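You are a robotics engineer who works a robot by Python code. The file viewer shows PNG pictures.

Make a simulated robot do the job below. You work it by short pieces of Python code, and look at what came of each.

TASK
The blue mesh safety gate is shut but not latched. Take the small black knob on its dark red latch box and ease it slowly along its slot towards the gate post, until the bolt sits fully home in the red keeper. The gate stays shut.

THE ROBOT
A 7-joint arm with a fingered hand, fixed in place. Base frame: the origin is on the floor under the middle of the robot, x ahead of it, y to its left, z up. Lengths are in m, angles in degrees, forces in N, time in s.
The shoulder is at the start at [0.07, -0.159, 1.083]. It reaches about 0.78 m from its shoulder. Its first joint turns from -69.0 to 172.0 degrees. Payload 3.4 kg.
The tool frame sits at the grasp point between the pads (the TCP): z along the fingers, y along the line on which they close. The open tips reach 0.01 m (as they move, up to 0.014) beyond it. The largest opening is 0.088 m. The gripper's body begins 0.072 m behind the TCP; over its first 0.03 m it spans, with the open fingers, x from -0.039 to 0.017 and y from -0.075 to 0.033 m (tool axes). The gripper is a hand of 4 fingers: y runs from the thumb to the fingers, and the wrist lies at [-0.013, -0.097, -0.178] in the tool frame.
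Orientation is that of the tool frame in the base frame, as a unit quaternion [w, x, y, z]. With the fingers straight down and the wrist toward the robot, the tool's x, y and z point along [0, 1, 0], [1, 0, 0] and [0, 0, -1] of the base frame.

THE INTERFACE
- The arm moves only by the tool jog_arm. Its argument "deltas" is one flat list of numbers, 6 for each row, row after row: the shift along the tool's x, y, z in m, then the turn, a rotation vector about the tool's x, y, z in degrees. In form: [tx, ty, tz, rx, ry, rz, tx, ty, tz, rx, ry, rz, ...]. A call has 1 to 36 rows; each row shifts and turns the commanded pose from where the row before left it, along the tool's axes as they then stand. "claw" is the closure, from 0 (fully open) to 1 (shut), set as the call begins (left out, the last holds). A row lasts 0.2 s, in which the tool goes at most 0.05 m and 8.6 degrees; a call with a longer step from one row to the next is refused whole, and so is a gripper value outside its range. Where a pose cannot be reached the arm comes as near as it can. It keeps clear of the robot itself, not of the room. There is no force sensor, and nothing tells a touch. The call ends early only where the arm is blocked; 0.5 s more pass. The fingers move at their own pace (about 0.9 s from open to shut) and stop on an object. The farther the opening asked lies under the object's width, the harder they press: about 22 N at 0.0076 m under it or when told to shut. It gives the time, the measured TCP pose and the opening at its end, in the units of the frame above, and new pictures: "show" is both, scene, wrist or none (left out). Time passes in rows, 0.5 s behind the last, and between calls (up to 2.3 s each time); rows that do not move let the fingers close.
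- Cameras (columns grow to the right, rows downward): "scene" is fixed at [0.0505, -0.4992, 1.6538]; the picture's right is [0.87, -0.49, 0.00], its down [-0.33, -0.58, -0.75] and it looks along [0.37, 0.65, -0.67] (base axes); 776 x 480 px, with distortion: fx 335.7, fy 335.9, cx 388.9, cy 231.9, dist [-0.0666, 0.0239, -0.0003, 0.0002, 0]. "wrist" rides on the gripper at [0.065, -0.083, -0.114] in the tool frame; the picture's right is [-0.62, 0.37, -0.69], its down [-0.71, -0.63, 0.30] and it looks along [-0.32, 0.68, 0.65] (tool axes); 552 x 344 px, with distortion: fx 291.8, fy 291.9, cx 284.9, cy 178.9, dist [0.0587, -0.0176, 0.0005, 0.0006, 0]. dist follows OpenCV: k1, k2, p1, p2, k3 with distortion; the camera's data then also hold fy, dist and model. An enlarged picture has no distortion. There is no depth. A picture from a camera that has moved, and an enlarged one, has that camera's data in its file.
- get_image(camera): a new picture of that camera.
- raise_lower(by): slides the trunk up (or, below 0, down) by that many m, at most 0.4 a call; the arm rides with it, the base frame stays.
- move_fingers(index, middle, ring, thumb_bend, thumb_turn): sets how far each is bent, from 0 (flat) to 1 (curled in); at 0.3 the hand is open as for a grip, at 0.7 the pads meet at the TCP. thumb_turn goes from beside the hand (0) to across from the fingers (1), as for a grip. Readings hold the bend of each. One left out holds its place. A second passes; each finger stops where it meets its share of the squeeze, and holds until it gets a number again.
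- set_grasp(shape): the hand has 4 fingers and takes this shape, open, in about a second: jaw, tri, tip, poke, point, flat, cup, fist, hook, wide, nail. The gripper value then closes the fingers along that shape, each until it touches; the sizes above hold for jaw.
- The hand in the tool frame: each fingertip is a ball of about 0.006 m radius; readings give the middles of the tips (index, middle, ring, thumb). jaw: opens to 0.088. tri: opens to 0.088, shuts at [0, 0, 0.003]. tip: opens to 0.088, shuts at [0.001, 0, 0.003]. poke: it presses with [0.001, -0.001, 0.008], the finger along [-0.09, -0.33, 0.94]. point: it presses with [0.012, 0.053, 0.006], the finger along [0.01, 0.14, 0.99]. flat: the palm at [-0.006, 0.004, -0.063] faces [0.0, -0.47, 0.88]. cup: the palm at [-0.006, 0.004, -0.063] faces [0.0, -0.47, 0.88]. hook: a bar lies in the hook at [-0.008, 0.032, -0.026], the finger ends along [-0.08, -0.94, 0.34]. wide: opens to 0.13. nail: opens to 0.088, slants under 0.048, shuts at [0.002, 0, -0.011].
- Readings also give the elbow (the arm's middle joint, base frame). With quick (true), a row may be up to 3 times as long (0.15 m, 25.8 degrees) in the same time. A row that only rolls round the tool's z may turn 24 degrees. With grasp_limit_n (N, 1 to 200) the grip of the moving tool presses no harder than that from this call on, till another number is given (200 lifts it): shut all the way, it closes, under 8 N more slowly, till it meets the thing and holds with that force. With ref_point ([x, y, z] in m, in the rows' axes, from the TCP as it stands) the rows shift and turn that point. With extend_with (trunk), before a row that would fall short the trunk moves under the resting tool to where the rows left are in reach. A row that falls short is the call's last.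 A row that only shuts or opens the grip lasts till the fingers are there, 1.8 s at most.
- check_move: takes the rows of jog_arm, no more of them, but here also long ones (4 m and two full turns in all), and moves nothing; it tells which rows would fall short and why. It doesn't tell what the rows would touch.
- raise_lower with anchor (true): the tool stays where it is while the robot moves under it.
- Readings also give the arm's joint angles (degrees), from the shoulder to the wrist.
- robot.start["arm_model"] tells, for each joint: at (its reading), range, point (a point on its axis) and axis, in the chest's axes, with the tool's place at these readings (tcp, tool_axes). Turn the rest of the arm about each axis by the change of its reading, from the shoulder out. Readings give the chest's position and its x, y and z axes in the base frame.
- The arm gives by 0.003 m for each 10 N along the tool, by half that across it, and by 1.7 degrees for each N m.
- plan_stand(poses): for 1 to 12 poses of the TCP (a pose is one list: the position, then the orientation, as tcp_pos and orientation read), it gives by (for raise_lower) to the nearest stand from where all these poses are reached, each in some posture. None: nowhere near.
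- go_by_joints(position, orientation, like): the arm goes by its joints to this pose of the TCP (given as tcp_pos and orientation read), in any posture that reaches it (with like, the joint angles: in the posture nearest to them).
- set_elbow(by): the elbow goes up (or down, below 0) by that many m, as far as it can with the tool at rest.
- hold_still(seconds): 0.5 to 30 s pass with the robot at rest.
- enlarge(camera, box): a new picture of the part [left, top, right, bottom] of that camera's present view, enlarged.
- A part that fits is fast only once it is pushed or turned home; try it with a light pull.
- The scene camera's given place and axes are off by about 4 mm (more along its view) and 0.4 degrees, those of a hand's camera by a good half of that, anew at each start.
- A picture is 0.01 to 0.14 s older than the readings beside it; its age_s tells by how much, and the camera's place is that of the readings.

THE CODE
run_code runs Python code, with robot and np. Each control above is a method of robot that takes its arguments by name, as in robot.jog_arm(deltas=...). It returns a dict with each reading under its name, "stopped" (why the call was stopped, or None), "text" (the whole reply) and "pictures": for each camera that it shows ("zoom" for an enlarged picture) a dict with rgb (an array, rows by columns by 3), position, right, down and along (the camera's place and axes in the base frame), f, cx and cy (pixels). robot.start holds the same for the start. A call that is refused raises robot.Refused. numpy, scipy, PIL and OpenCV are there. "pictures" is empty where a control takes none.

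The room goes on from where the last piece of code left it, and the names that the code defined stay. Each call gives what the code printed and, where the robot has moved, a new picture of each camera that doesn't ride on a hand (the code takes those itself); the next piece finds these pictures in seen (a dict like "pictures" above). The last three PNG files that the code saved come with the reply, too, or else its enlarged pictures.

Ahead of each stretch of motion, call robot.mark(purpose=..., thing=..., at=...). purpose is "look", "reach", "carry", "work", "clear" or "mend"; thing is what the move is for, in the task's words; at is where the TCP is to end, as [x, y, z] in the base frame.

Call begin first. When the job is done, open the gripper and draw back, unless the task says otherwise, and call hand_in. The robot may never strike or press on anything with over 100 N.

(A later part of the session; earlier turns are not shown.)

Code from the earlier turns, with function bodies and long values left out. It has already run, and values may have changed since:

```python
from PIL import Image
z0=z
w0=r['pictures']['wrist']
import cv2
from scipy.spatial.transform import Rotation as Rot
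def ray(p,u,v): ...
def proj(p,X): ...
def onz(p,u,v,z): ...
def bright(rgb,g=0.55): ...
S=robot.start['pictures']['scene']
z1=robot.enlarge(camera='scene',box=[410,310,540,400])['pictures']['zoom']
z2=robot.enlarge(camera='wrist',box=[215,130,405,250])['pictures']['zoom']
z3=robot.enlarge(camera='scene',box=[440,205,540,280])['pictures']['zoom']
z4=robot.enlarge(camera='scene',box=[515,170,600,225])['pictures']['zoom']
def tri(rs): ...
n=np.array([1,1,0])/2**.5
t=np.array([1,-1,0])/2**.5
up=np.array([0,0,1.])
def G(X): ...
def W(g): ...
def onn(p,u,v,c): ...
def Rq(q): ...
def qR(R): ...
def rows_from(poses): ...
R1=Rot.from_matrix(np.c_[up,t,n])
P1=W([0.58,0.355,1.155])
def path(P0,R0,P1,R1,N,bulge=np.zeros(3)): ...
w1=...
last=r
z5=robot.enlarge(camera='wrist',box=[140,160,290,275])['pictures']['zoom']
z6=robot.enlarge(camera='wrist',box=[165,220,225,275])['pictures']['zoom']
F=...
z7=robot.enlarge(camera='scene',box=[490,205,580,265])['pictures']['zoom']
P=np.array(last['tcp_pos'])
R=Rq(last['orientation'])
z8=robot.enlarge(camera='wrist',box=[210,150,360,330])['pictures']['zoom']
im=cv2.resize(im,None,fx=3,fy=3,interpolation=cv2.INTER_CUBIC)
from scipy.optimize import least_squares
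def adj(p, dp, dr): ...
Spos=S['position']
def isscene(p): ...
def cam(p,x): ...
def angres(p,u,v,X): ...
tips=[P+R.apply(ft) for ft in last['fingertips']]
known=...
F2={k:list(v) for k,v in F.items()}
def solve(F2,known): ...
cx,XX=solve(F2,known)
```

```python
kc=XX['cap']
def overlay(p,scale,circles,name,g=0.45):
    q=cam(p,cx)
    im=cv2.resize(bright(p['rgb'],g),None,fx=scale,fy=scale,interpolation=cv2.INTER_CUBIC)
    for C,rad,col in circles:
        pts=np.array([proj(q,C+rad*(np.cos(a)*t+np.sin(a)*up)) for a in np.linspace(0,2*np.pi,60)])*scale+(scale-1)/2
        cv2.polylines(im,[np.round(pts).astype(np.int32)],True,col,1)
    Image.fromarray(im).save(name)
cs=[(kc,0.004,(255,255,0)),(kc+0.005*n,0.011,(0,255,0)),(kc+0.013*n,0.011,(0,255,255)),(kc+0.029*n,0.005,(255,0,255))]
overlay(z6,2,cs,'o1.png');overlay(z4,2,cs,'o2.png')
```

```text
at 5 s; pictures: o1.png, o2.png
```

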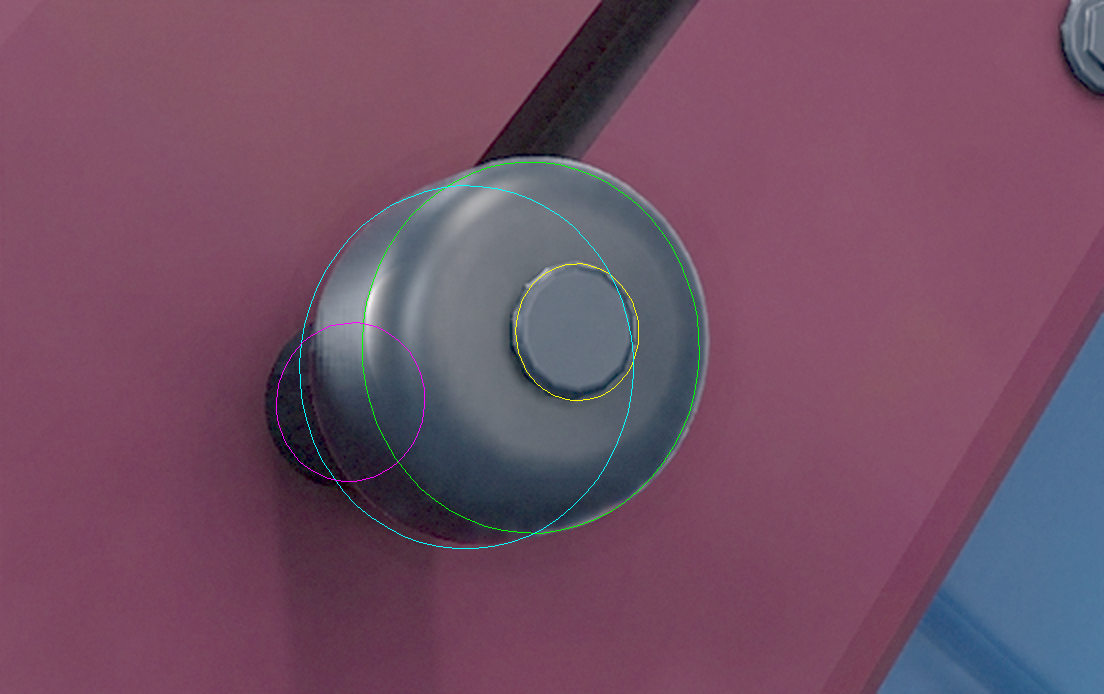

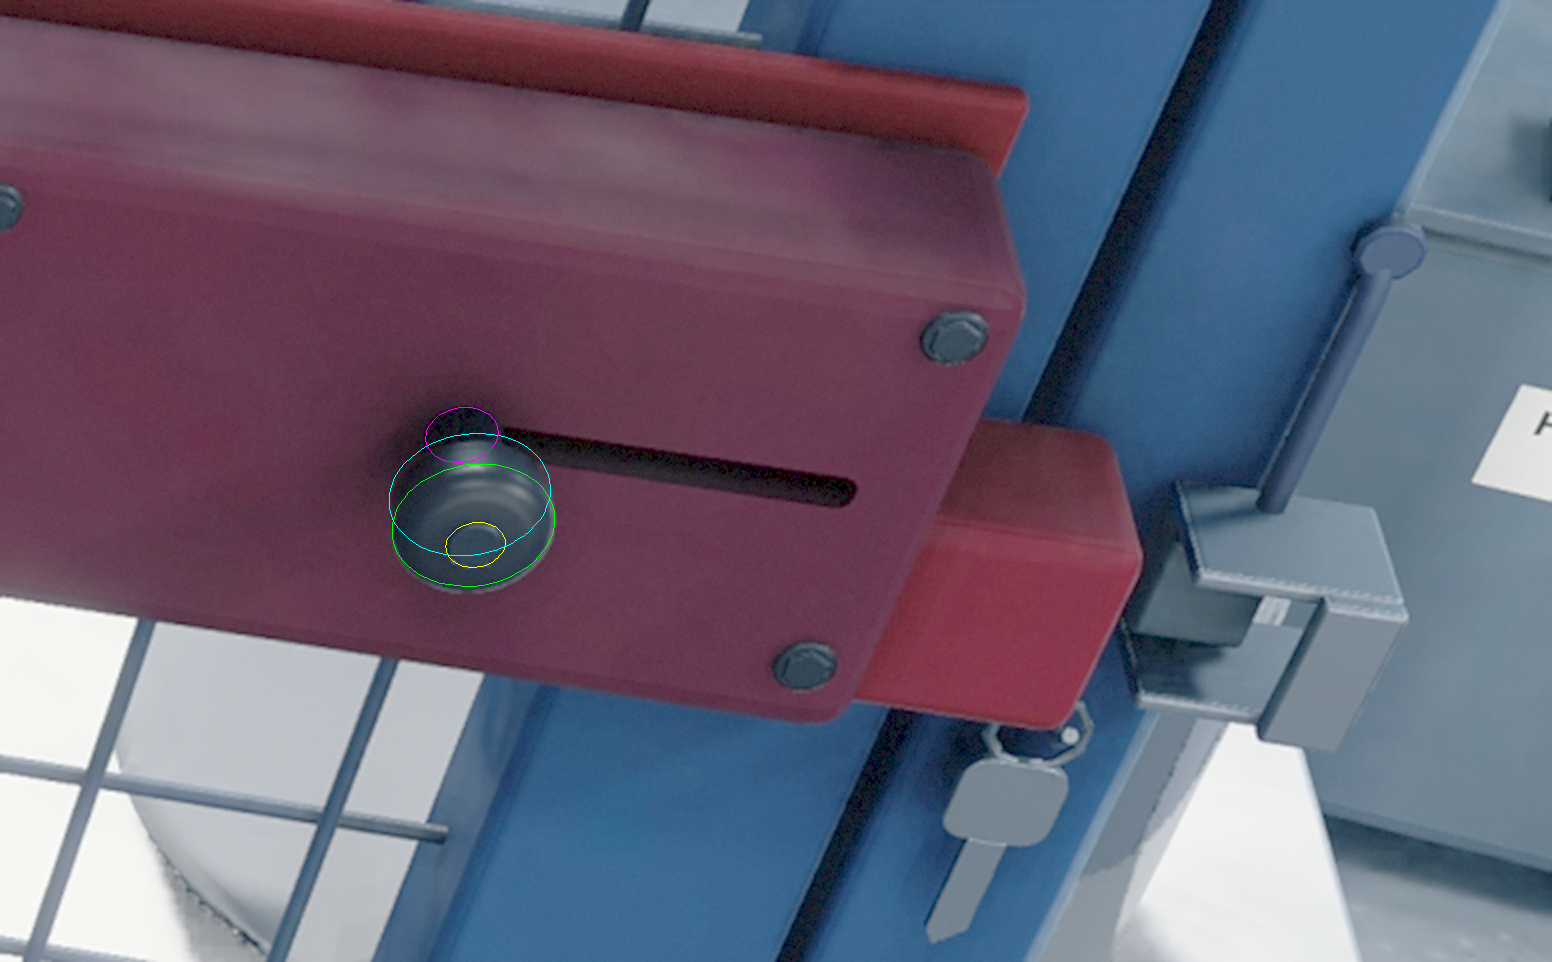

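```python
P2=W([0.591,0.4505,1.1555])
g1=G(P1);g2=G(P2)
poses=[];N=9
for i in range(N+1):
    u=i/N
    s=0.3*u+0.7*(3*u*u-2*u**3)
    v=min(1,s/0.7);sl=3*v*v-2*v**3
    poses.append((W([g1[0]+(g2[0]-g1[0])*sl,g1[1]+(g2[1]-g1[1])*s,g1[2]+(g2[2]-g1[2])*sl]),R1))
rows=rows_from(poses)
robot.mark(purpose='reach',thing='small black knob on the latch box',at=[float(x) for x in P2])
r=robot.jog_arm(deltas=rows,show='both');last=r
print(r['text']);P=np.array(r['tcp_pos']);R=Rq(r['orientation']);print(G(P))
w2=r['pictures']['wrist']
z9=robot.enlarge(camera='wrist',box=[200,130,380,320])['pictures']['zoom']
z10=robot.enlarge(camera='scene',box=[515,170,600,225])['pictures']['zoom']
overlay(z9,3,cs,'o1.png');overlay(z10,2,cs,'o2.png')
```

```text
clock: 7.1
tcp_pos: [0.7349, -0.1006, 1.1539]
orientation: [-0.272, 0.655, 0.268, 0.652]
opening: 0.0539
shape: jaw
bend: [0.46, 0.46, 0.46, 0.45, 0.99]
fingertips: [[0.0047, 0.0318, 0.0046], [-0.0091, 0.0319, 0.0032], [-0.0227, 0.0332, 0.0001], [0.0, -0.0328, 0.0035]]
joint angles: [98.9, 41.0, 87.4, 80.7, 13.6, 32.2, -8.5]
elbow: [0.2972, -0.3229, 1.1179]
joints allow a turn about the tool's z of: [100.0, -40.0]
trunk travel left (down, up): [-0.705, 0.135]
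chest position: [0.0001, -0.0006, 1.0847]
chest axes: [[1.0, 0.0, -0.001], [0.0, 1.0, 0.0011], [0.001, -0.0011, 1.0]]
[0.5908 0.4485 1.1539]
at 7 s; pictures: scene, o1.png, o2.png
```

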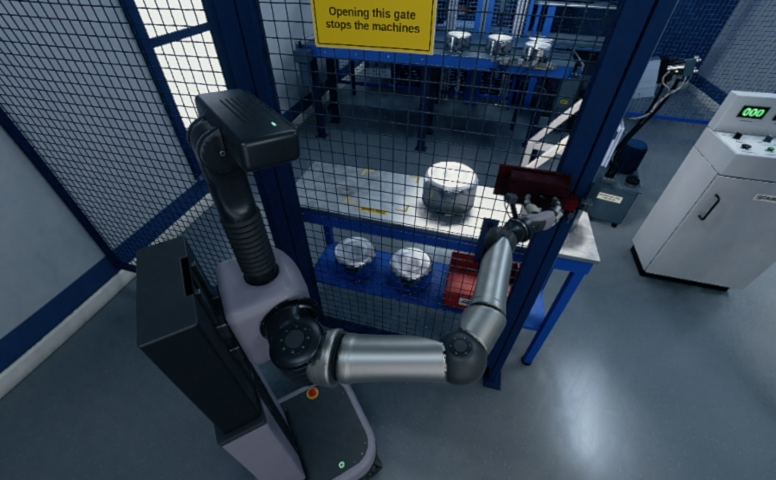

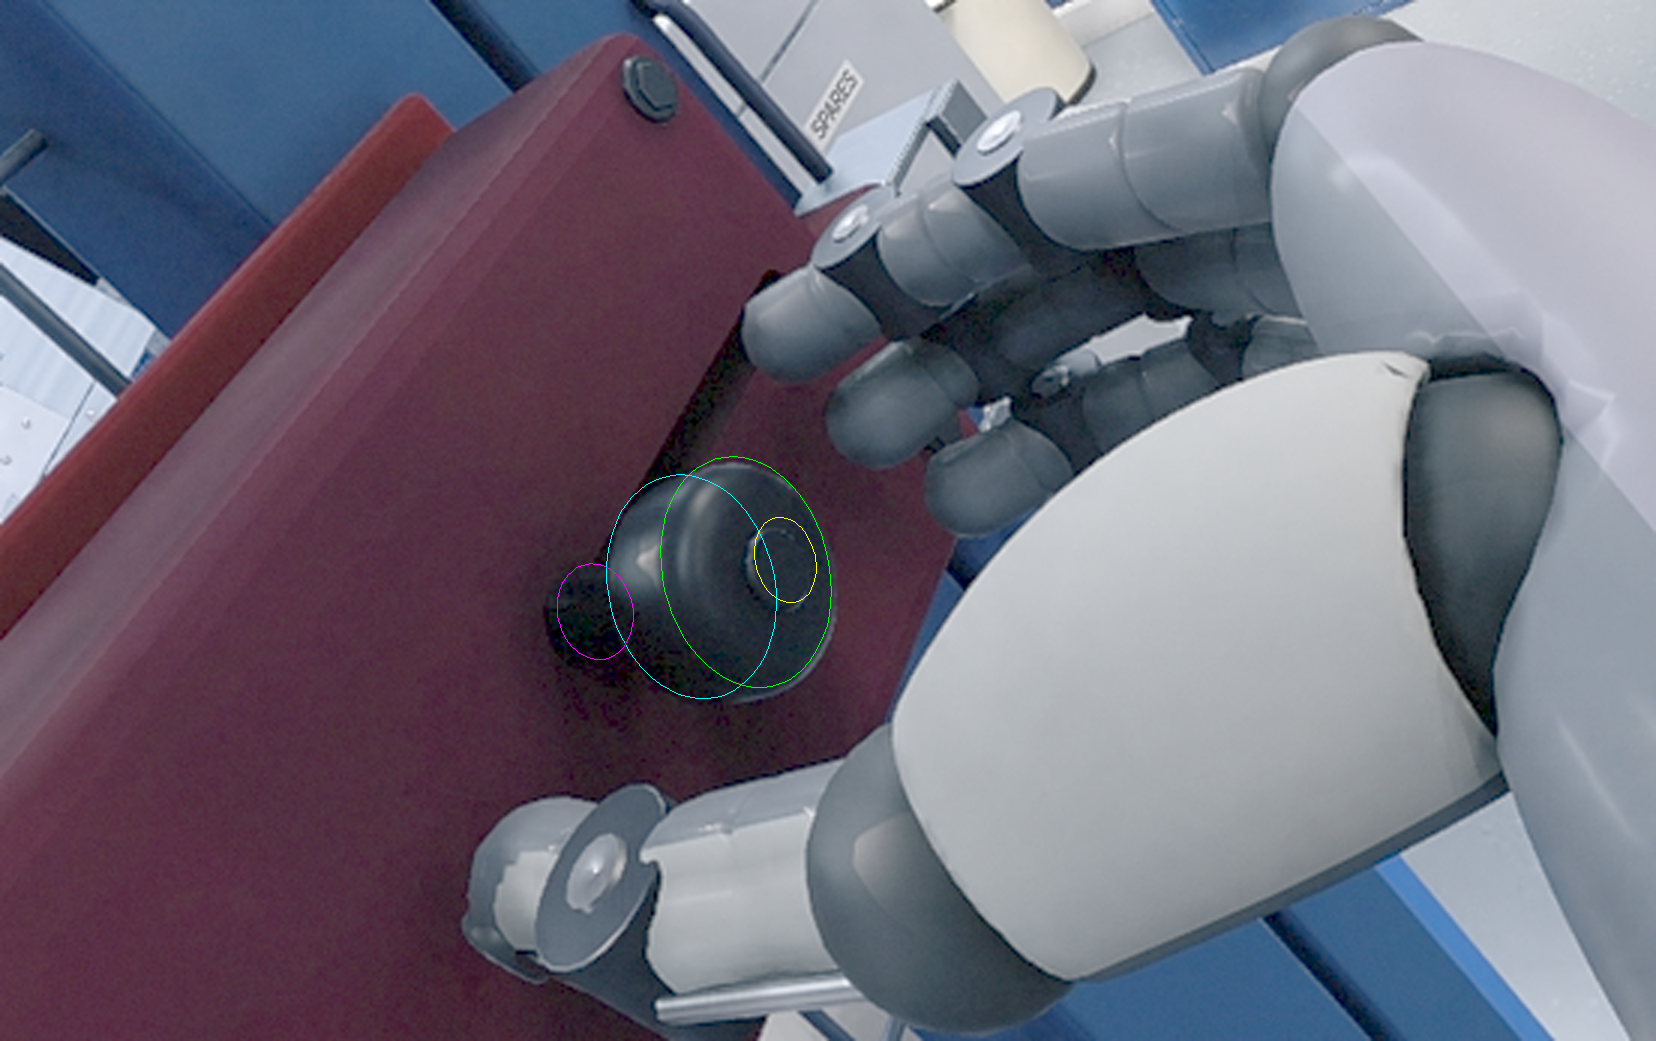

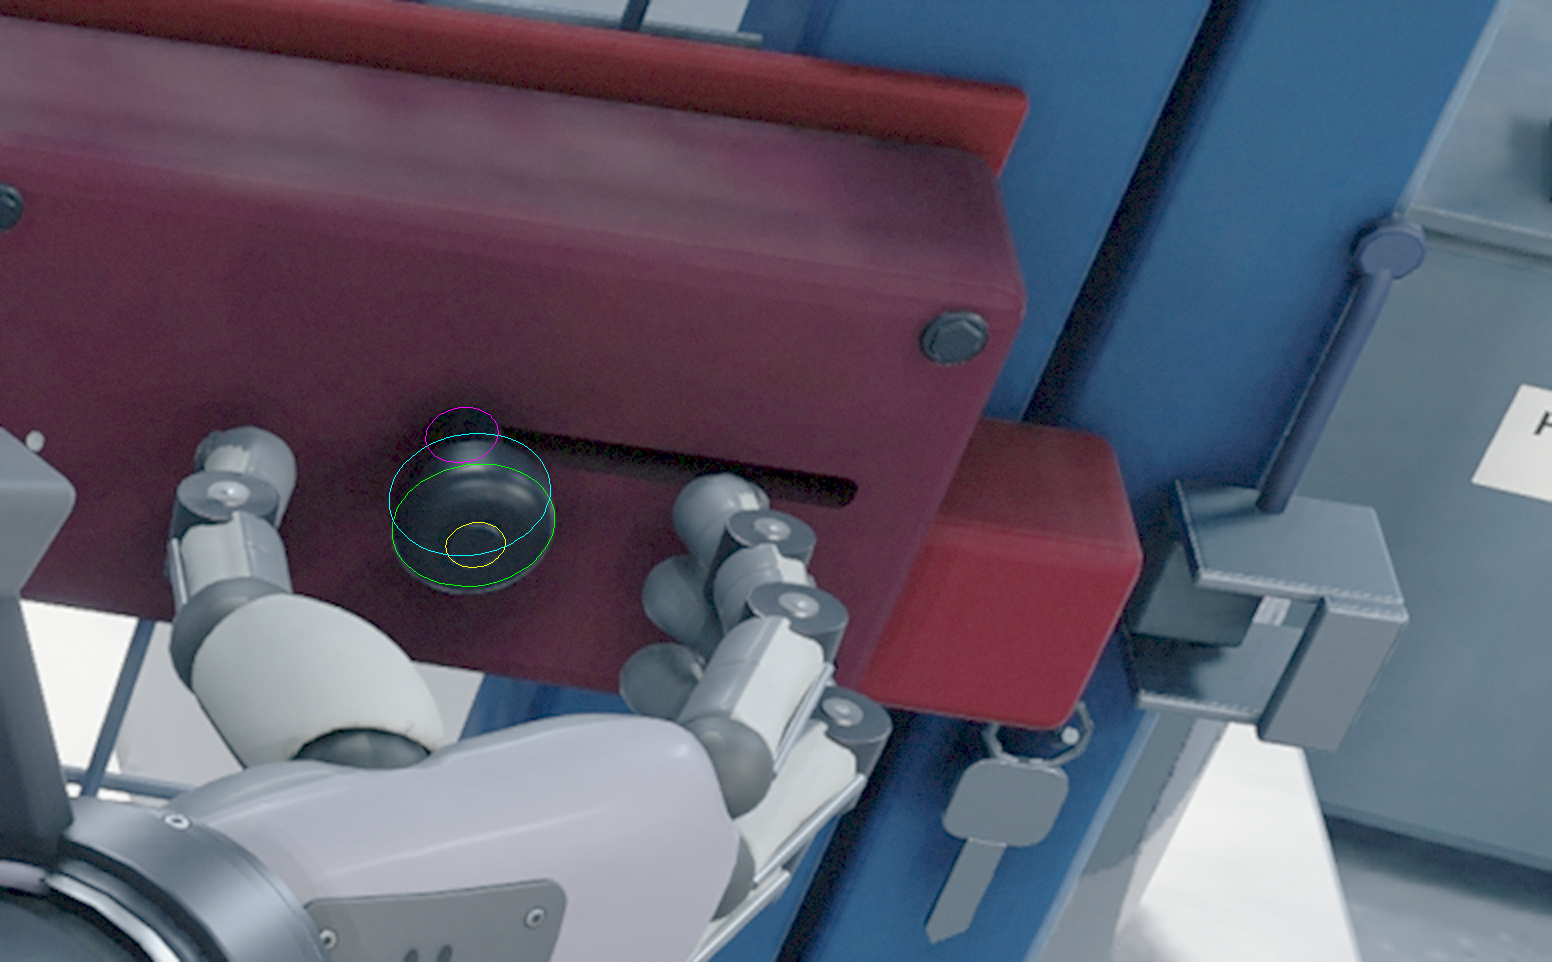

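```python
tips2=[P+R.apply(ft) for ft in last['fingertips']]
known2=known+[(z10,714/2,515/2,tips2[0],0.0012),(z10,683/2,598/2,tips2[1],0.0012),(z10,660/2,684/2,tips2[2],0.0012),(z10,252/2,468/2,tips2[3],0.002)]
F3={k:list(v) for k,v in F2.items()}
F3['cap'].append((z9,780/3,571/3));F3['screwTR'].append((z9,655/3,88/3));F3['plateTR'].append((z9,414/3,94/3))
cx,XX=solve(F3,known2)
print('cap in tool',R.inv().apply(XX['cap']-P),'head mid in tool',R.inv().apply(XX['cap']+0.008*n-P))
d=XX['screwTR']-XX['screwTL'];print(np.degrees(np.arctan2(d[1],d[0])))
```

```text
cost 22.003828541878207 159 scene [ 0.0016 -0.0009 -0.0051] [-0.0324  0.3676 -0.1088] wrist [-0.0025 -0.0016 -0.003 ] [-0.1603 -0.0055 -0.1169]
cap [0.5908 0.4455 1.1524] [0.001  0.0017 0.0011]
screwTR [0.6505 0.4731 1.1824] [0.0011 0.0017 0.001 ]
screwBR [0.6503 0.473  1.1216] [0.0011 0.0018 0.0013]
slotend [0.6476 0.4745 1.1528] [0.0013 0.0022 0.0012]
screwTL [0.5145 0.472  1.1816] [0.0009 0.0022 0.0011]
plateTR [0.6624 0.522  1.1965] [0.0014 0.0022 0.0011]
keeperTR [0.6942 0.4913 1.1381] [0.0017 0.0027 0.0016]
keytip [0.6994 0.5123 1.0454] [0.0023 0.0039 0.0028]
keeperBR [0.6947 0.4907 1.1061] [0.0018 0.003  0.0019]
grey [0.7344 0.4952 1.1325] [0.0019 0.0027 0.0016]
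h1 [0.4925 0.5314 0.9819] [0.0025 0.0041 0.004 ]
h2 [0.4899 0.5306 0.8225] [0.0029 0.0048 0.0057]
h3 [0.4914 0.4734 0.9835] [0.0024 0.0037 0.0038]
h4 [0.4941 0.4742 0.822 ] [0.0028 0.0044 0.0055]
f1 [ 0.6666  0.4945 -0.0123] [0.0073 0.0094 0.0216]
f2 [0.7482 0.4887 0.0034] [0.0081 0.0094 0.0213]
cap in tool [-0.0015  0.     -0.0031] head mid in tool [-0.0015  0.      0.0049]
-44.561973957813564
at 7 s; pictures: none, as the robot has not moved
```

```python
robot.mark(purpose='reach',thing='small black knob on the latch box',at=[float(x) for x in P2+0.001*n])
r=robot.jog_arm(deltas=[0,0,0.001,0,0,0, 0,0,0,0,0,0, 0,0,0,0,0,0, 0,0,0,0,0,0],claw=1.0,grasp_limit_n=15,show='both');last=r
print(r['text']);P=np.array(r['tcp_pos']);R=Rq(r['orientation']);print(G(P))
def look(k=None):
    a=robot.enlarge(camera='wrist',box=[200,130,380,320])['pictures']['zoom']
    b=robot.enlarge(camera='scene',box=[515,170,600,225])['pictures']['zoom']
    kc=XX['cap']
    cs=[] if k is None else [(kc+k*t,0.004,(255,255,0)),(kc+k*t+0.029*n,0.005,(255,0,255))]
    overlay(a,3,cs,'o1.png');overlay(b,2,cs,'o2.png')
    return a,b
za,zb=look(0)
```

```text
clock: 8.5
tcp_pos: [0.7361, -0.0998, 1.1552]
orientation: [-0.272, 0.655, 0.269, 0.652]
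opening: 0.015
shape: jaw
bend: [0.63, 0.64, 0.63, 0.61, 1.0]
fingertips: [[0.0047, 0.0117, 0.0039], [-0.0092, 0.0131, 0.0042], [-0.0231, 0.0131, -0.0001], [0.0, -0.0183, 0.0031]]
joint angles: [99.0, 40.6, 87.4, 80.2, 13.8, 32.1, -8.6]
elbow: [0.2972, -0.3204, 1.1201]
joints allow a turn about the tool's z of: [100.0, -40.0]
trunk travel left (down, up): [-0.705, 0.135]
chest position: [0.0001, -0.0007, 1.0847]
chest axes: [[1.0, 0.0, -0.001], [0.0, 1.0, 0.0012], [0.001, -0.0012, 1.0]]
[0.5911 0.4499 1.1552]
at 8 s; pictures: scene, o1.png, o2.png
```

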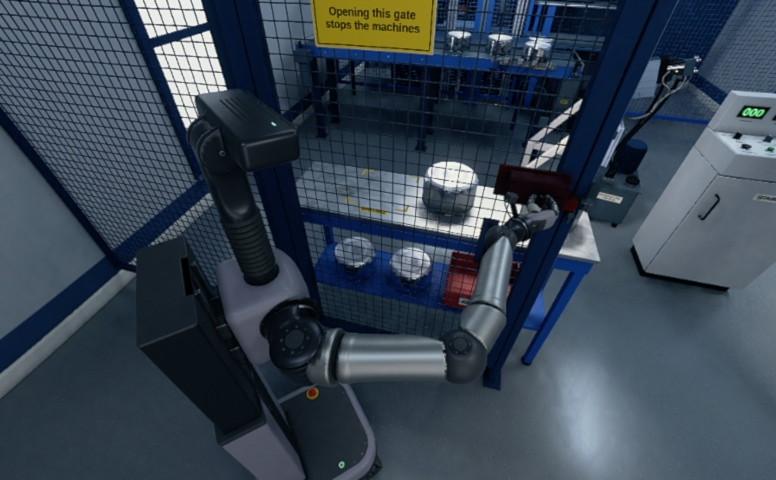

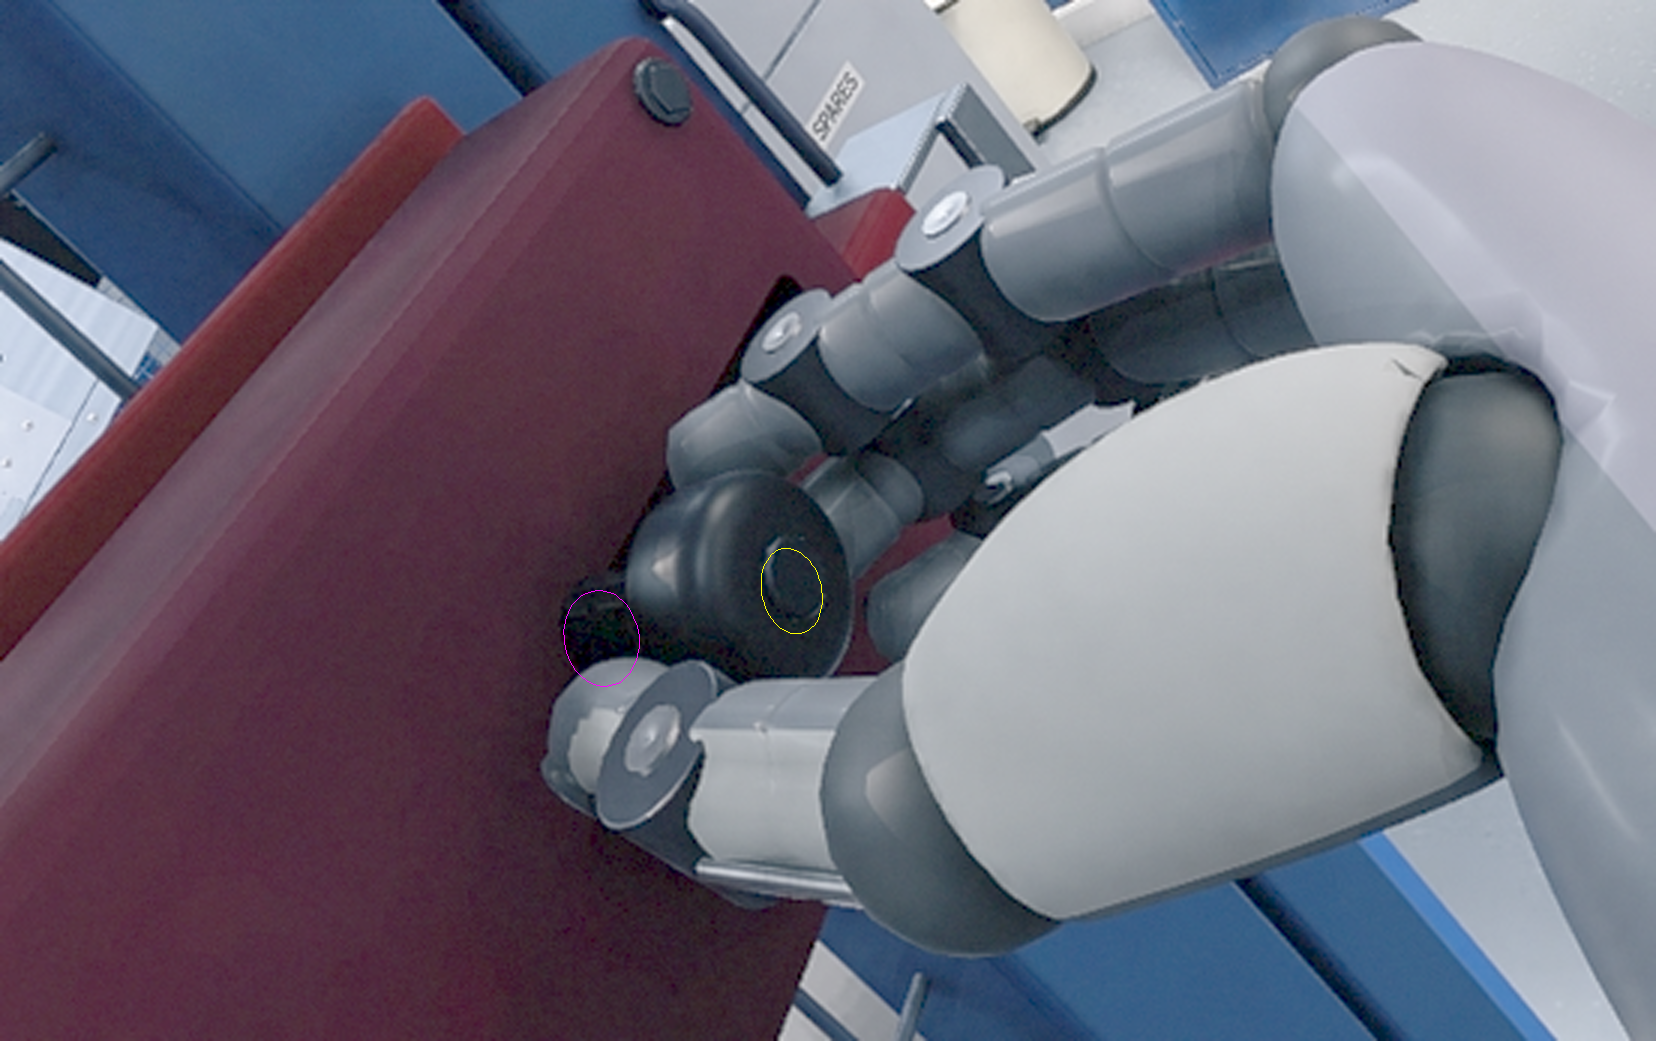

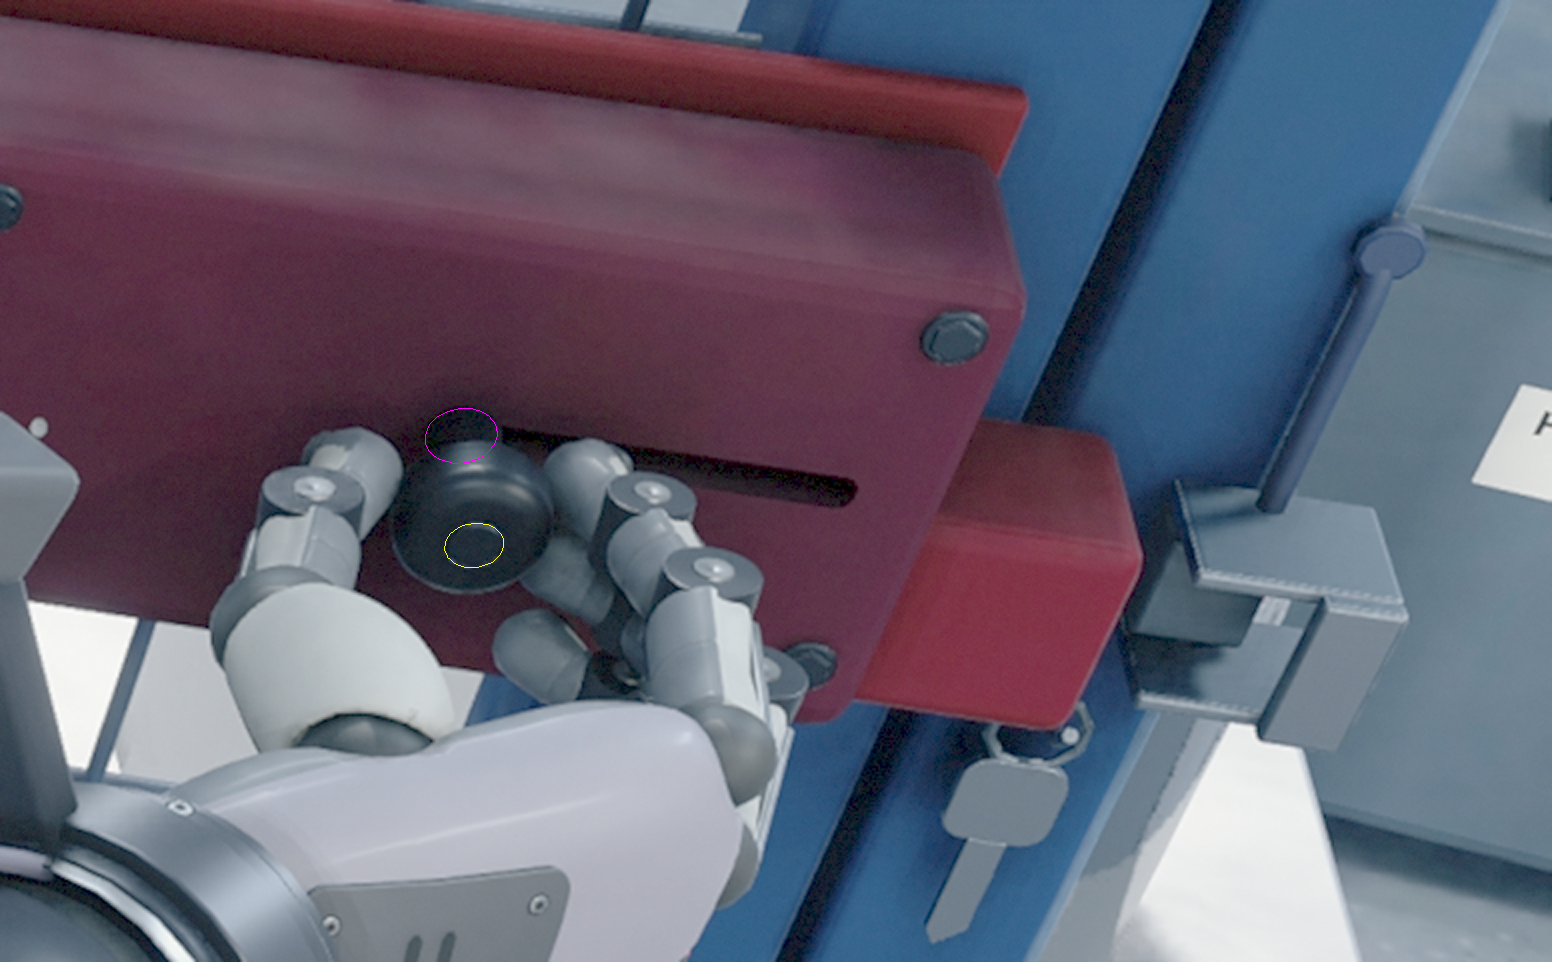

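```python
steps=np.array([0.4,0.8]+[1]*26+[0.8,0.4]);steps=steps/steps.sum()*0.050
rows=[]
for s in steps: rows+=[0,float(s),float(s*0.005),0,0,0]
robot.mark(purpose='work',thing='small black knob: slide the bolt into the red keeper',at=[float(x) for x in P2+0.001*n+0.05*t])
r=robot.jog_arm(deltas=rows,show='both');last=r
print(r['text']);P=np.array(r['tcp_pos']);R=Rq(r['orientation']);print(G(P))
za,zb=look(0.05)
```

```text
clock: 14.8
tcp_pos: [0.7633, -0.1267, 1.1589]
orientation: [-0.273, 0.653, 0.273, 0.652]
opening: 0.0084
shape: jaw
bend: [0.72, 0.71, 0.71, 0.62, 1.0]
fingertips: [[0.004, 0.0004, 0.001], [-0.0094, 0.0055, 0.0029], [-0.0235, 0.0029, 0.0009], [-0.0014, -0.0132, 0.0018]]
joint angles: [99.7, 37.4, 84.8, 67.1, 16.8, 21.5, -10.6]
elbow: [0.3062, -0.3057, 1.1236]
joints allow a turn about the tool's z of: [70.0, -20.0]
trunk travel left (down, up): [-0.705, 0.135]
chest position: [-0.0033, 0.001, 1.0846]
chest axes: [[1.0, 0.0001, 0.003], [-0.0001, 1.0, -0.0015], [-0.003, 0.0015, 1.0]]
[0.6293 0.4501 1.1589]
at 15 s; pictures: scene, o1.png, o2.png
```

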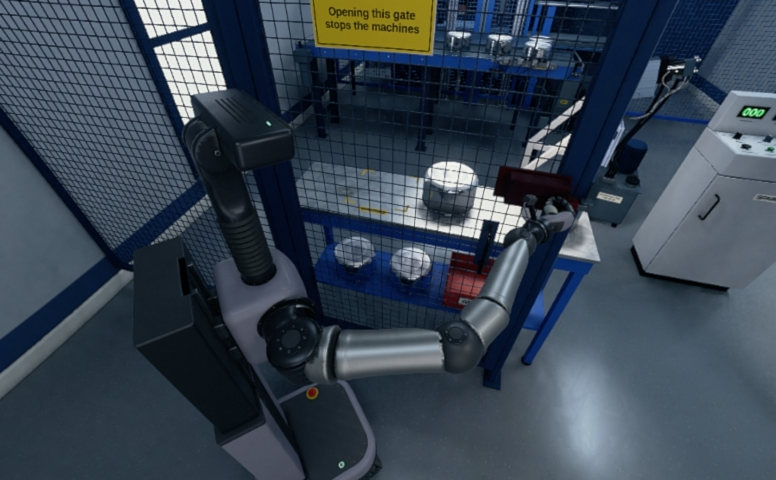

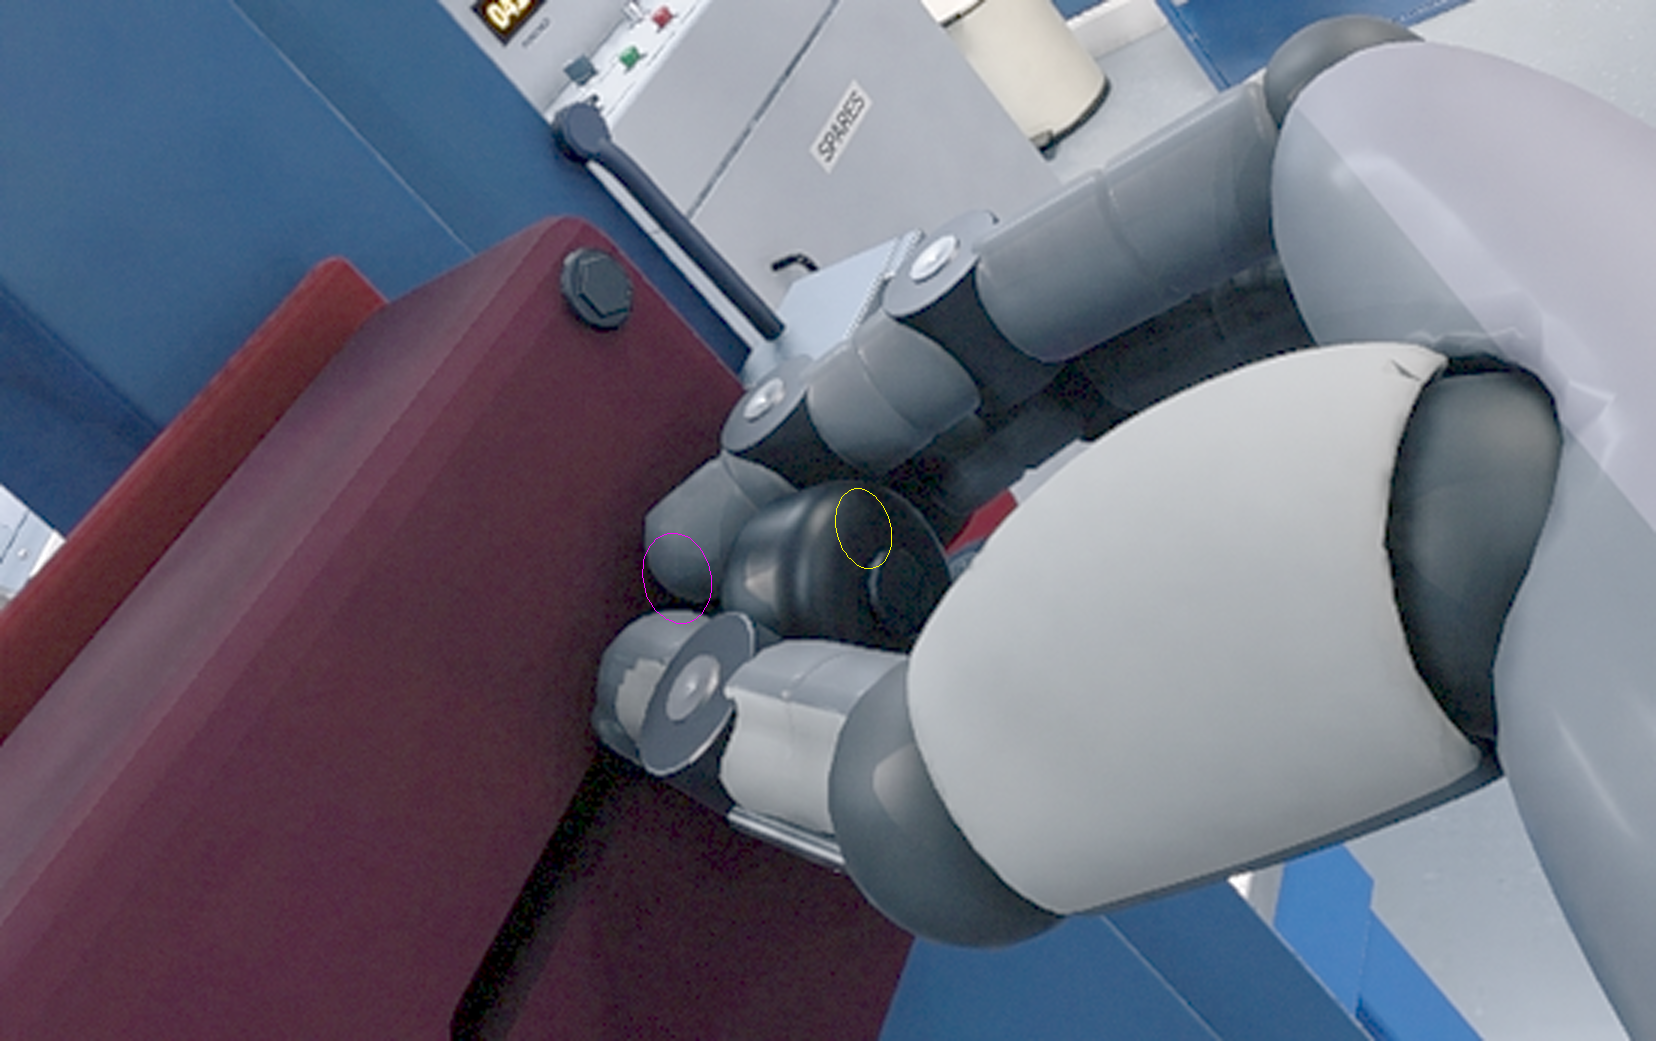

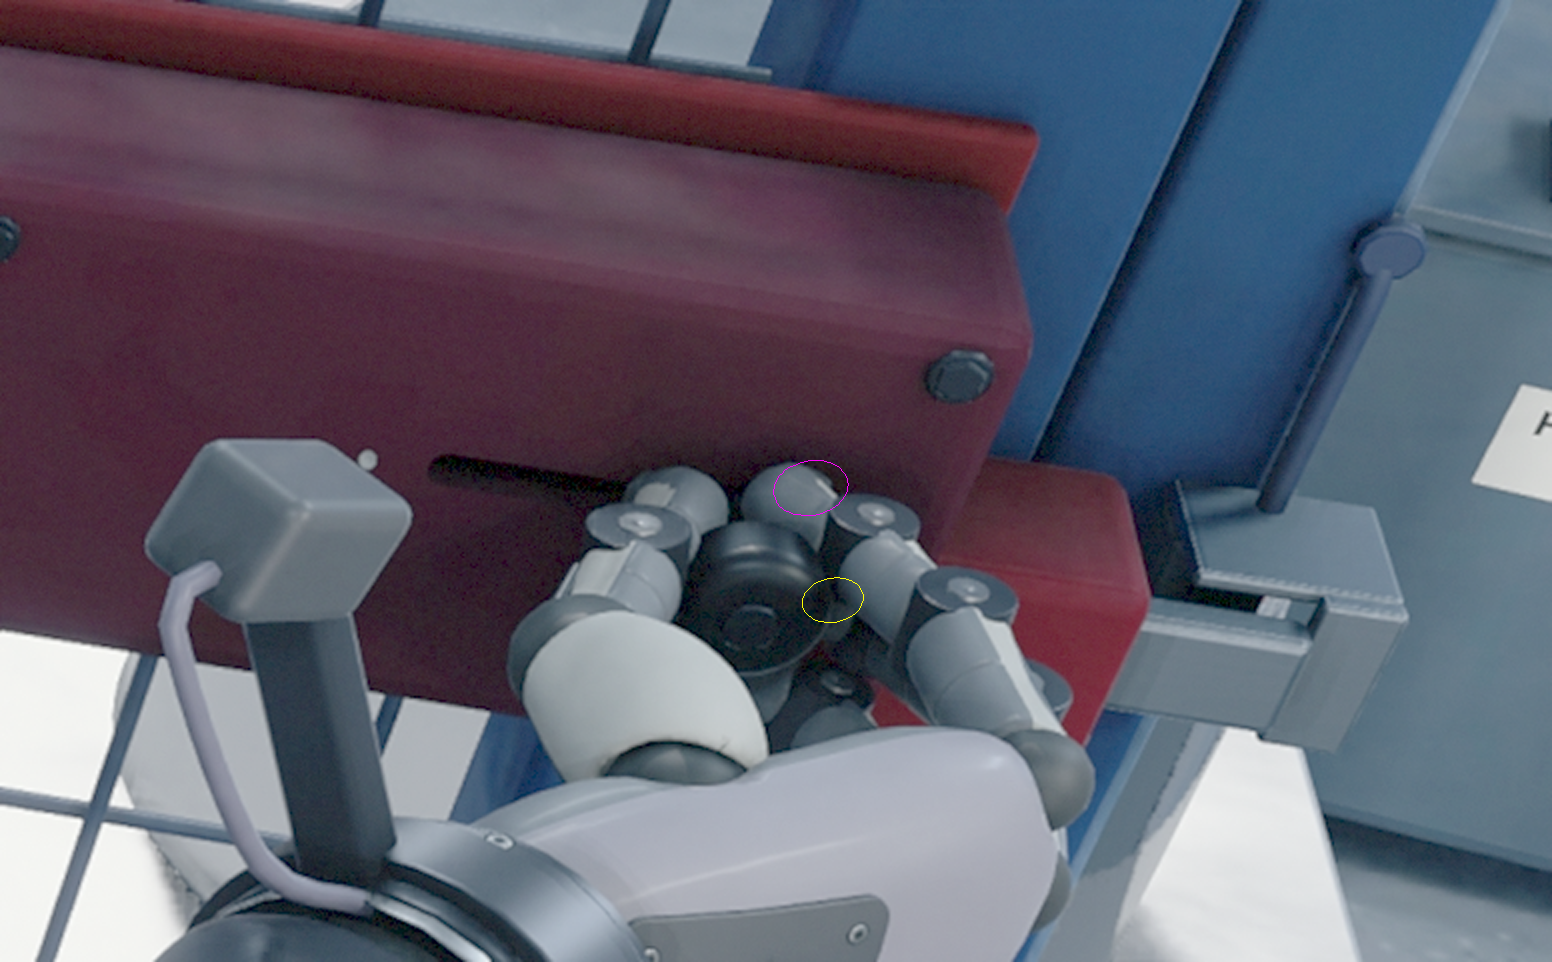

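```python
def onplane(p,u,v,axis,c):
    o,d=ray(cam(p,cx),u,v); return o+d*(c-o@axis)/(d@axis)
for k,uv in [('screwTR',(959/2,376/2)),('plateTR',(1037/2,131/2)),('cap',(749/2,626/2))]:
    X=onplane(zb,*uv,up,XX[k][2]);print(k,G(X),G(X)-G(XX[k]))
for k,uv in [('screwTR',(601/3,288/3)),('plateTR',(335/3,258/3))]:
    X=onplane(za,*uv,up,XX[k][2]);print('w',k,G(X),G(X)-G(XX[k]))
zc=robot.enlarge(camera='scene',box=[560,190,600,218])['pictures']['zoom']
Image.fromarray(bright(zc['rgb'],0.5)).save('zc.png')
print(zc['f'])
zd=robot.enlarge(camera='wrist',box=[130,100,420,344])['pictures']['zoom']
Image.fromarray(bright(zd['rgb'],0.5)).resize((1104,694)).save('zd.png')
```

```text
screwTR [0.65   0.4624 1.1824] [-0.0005 -0.0107  0.    ]
plateTR [0.6619 0.5107 1.1965] [-0.0004 -0.0113  0.    ]
cap [0.6284 0.4353 1.1524] [ 0.0376 -0.0102  0.    ]
w screwTR [0.6537 0.4655 1.1824] [ 0.0032 -0.0076  0.    ]
w plateTR [0.6685 0.5193 1.1965] [ 0.0061 -0.0027  0.    ]
4952.3
at 15 s; pictures: zc.png, zd.png
```

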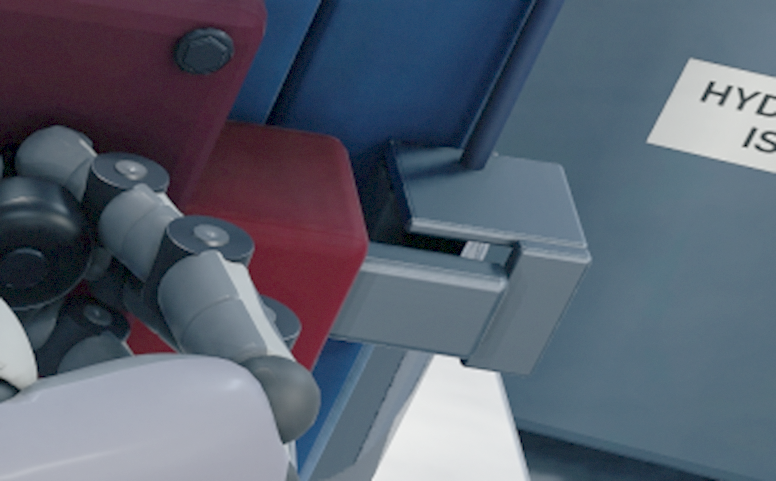

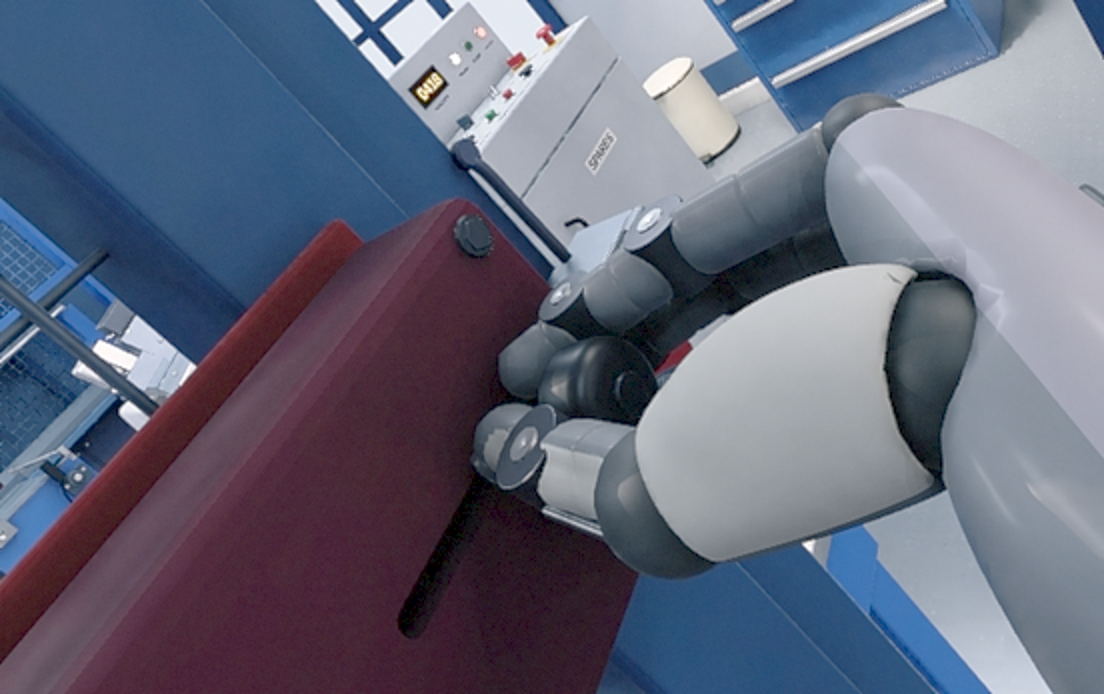

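```python
dy=[-0.003,-0.004,-0.004,-0.002,-0.001,0,0,0,0,0]
dz=[0,0,0,0.0005,0.0015,0.002,0.0025,0.0025,0.0015,0.001]
rows=[]
for a,b in zip(dy,dz): rows+=[0,a,b,0,0,0]
robot.mark(purpose='mend',thing='small black knob: unload the bolt and bring the gate back shut',at=[float(x) for x in W([0.627,0.463,1.1555])])
r=robot.jog_arm(deltas=rows,show='both');last=r
print(r['text']);P=np.array(r['tcp_pos']);R=Rq(r['orientation']);print(G(P))
za,zb=look(0.036)
```

```text
clock: 17.4
tcp_pos: [0.7685, -0.1179, 1.1583]
orientation: [-0.27, 0.654, 0.268, 0.654]
opening: 0.0085
shape: jaw
bend: [0.71, 0.7, 0.71, 0.63, 1.0]
fingertips: [[0.0053, 0.0029, 0.0021], [-0.0091, 0.0074, 0.0022], [-0.0235, 0.0029, 0.0009], [0.0012, -0.0096, 0.0001]]
joint angles: [98.3, 35.9, 87.5, 67.2, 16.4, 24.2, -12.1]
elbow: [0.3122, -0.3004, 1.1209]
joints allow a turn about the tool's z of: [70.0, -30.0]
trunk travel left (down, up): [-0.705, 0.135]
chest position: [-0.0001, -0.0007, 1.0837]
chest axes: [[1.0, 0.0, 0.0002], [0.0, 1.0, 0.0009], [-0.0002, -0.0009, 1.0]]
[0.6268 0.46   1.1583]
at 17 s; pictures: scene, o1.png, o2.png
```

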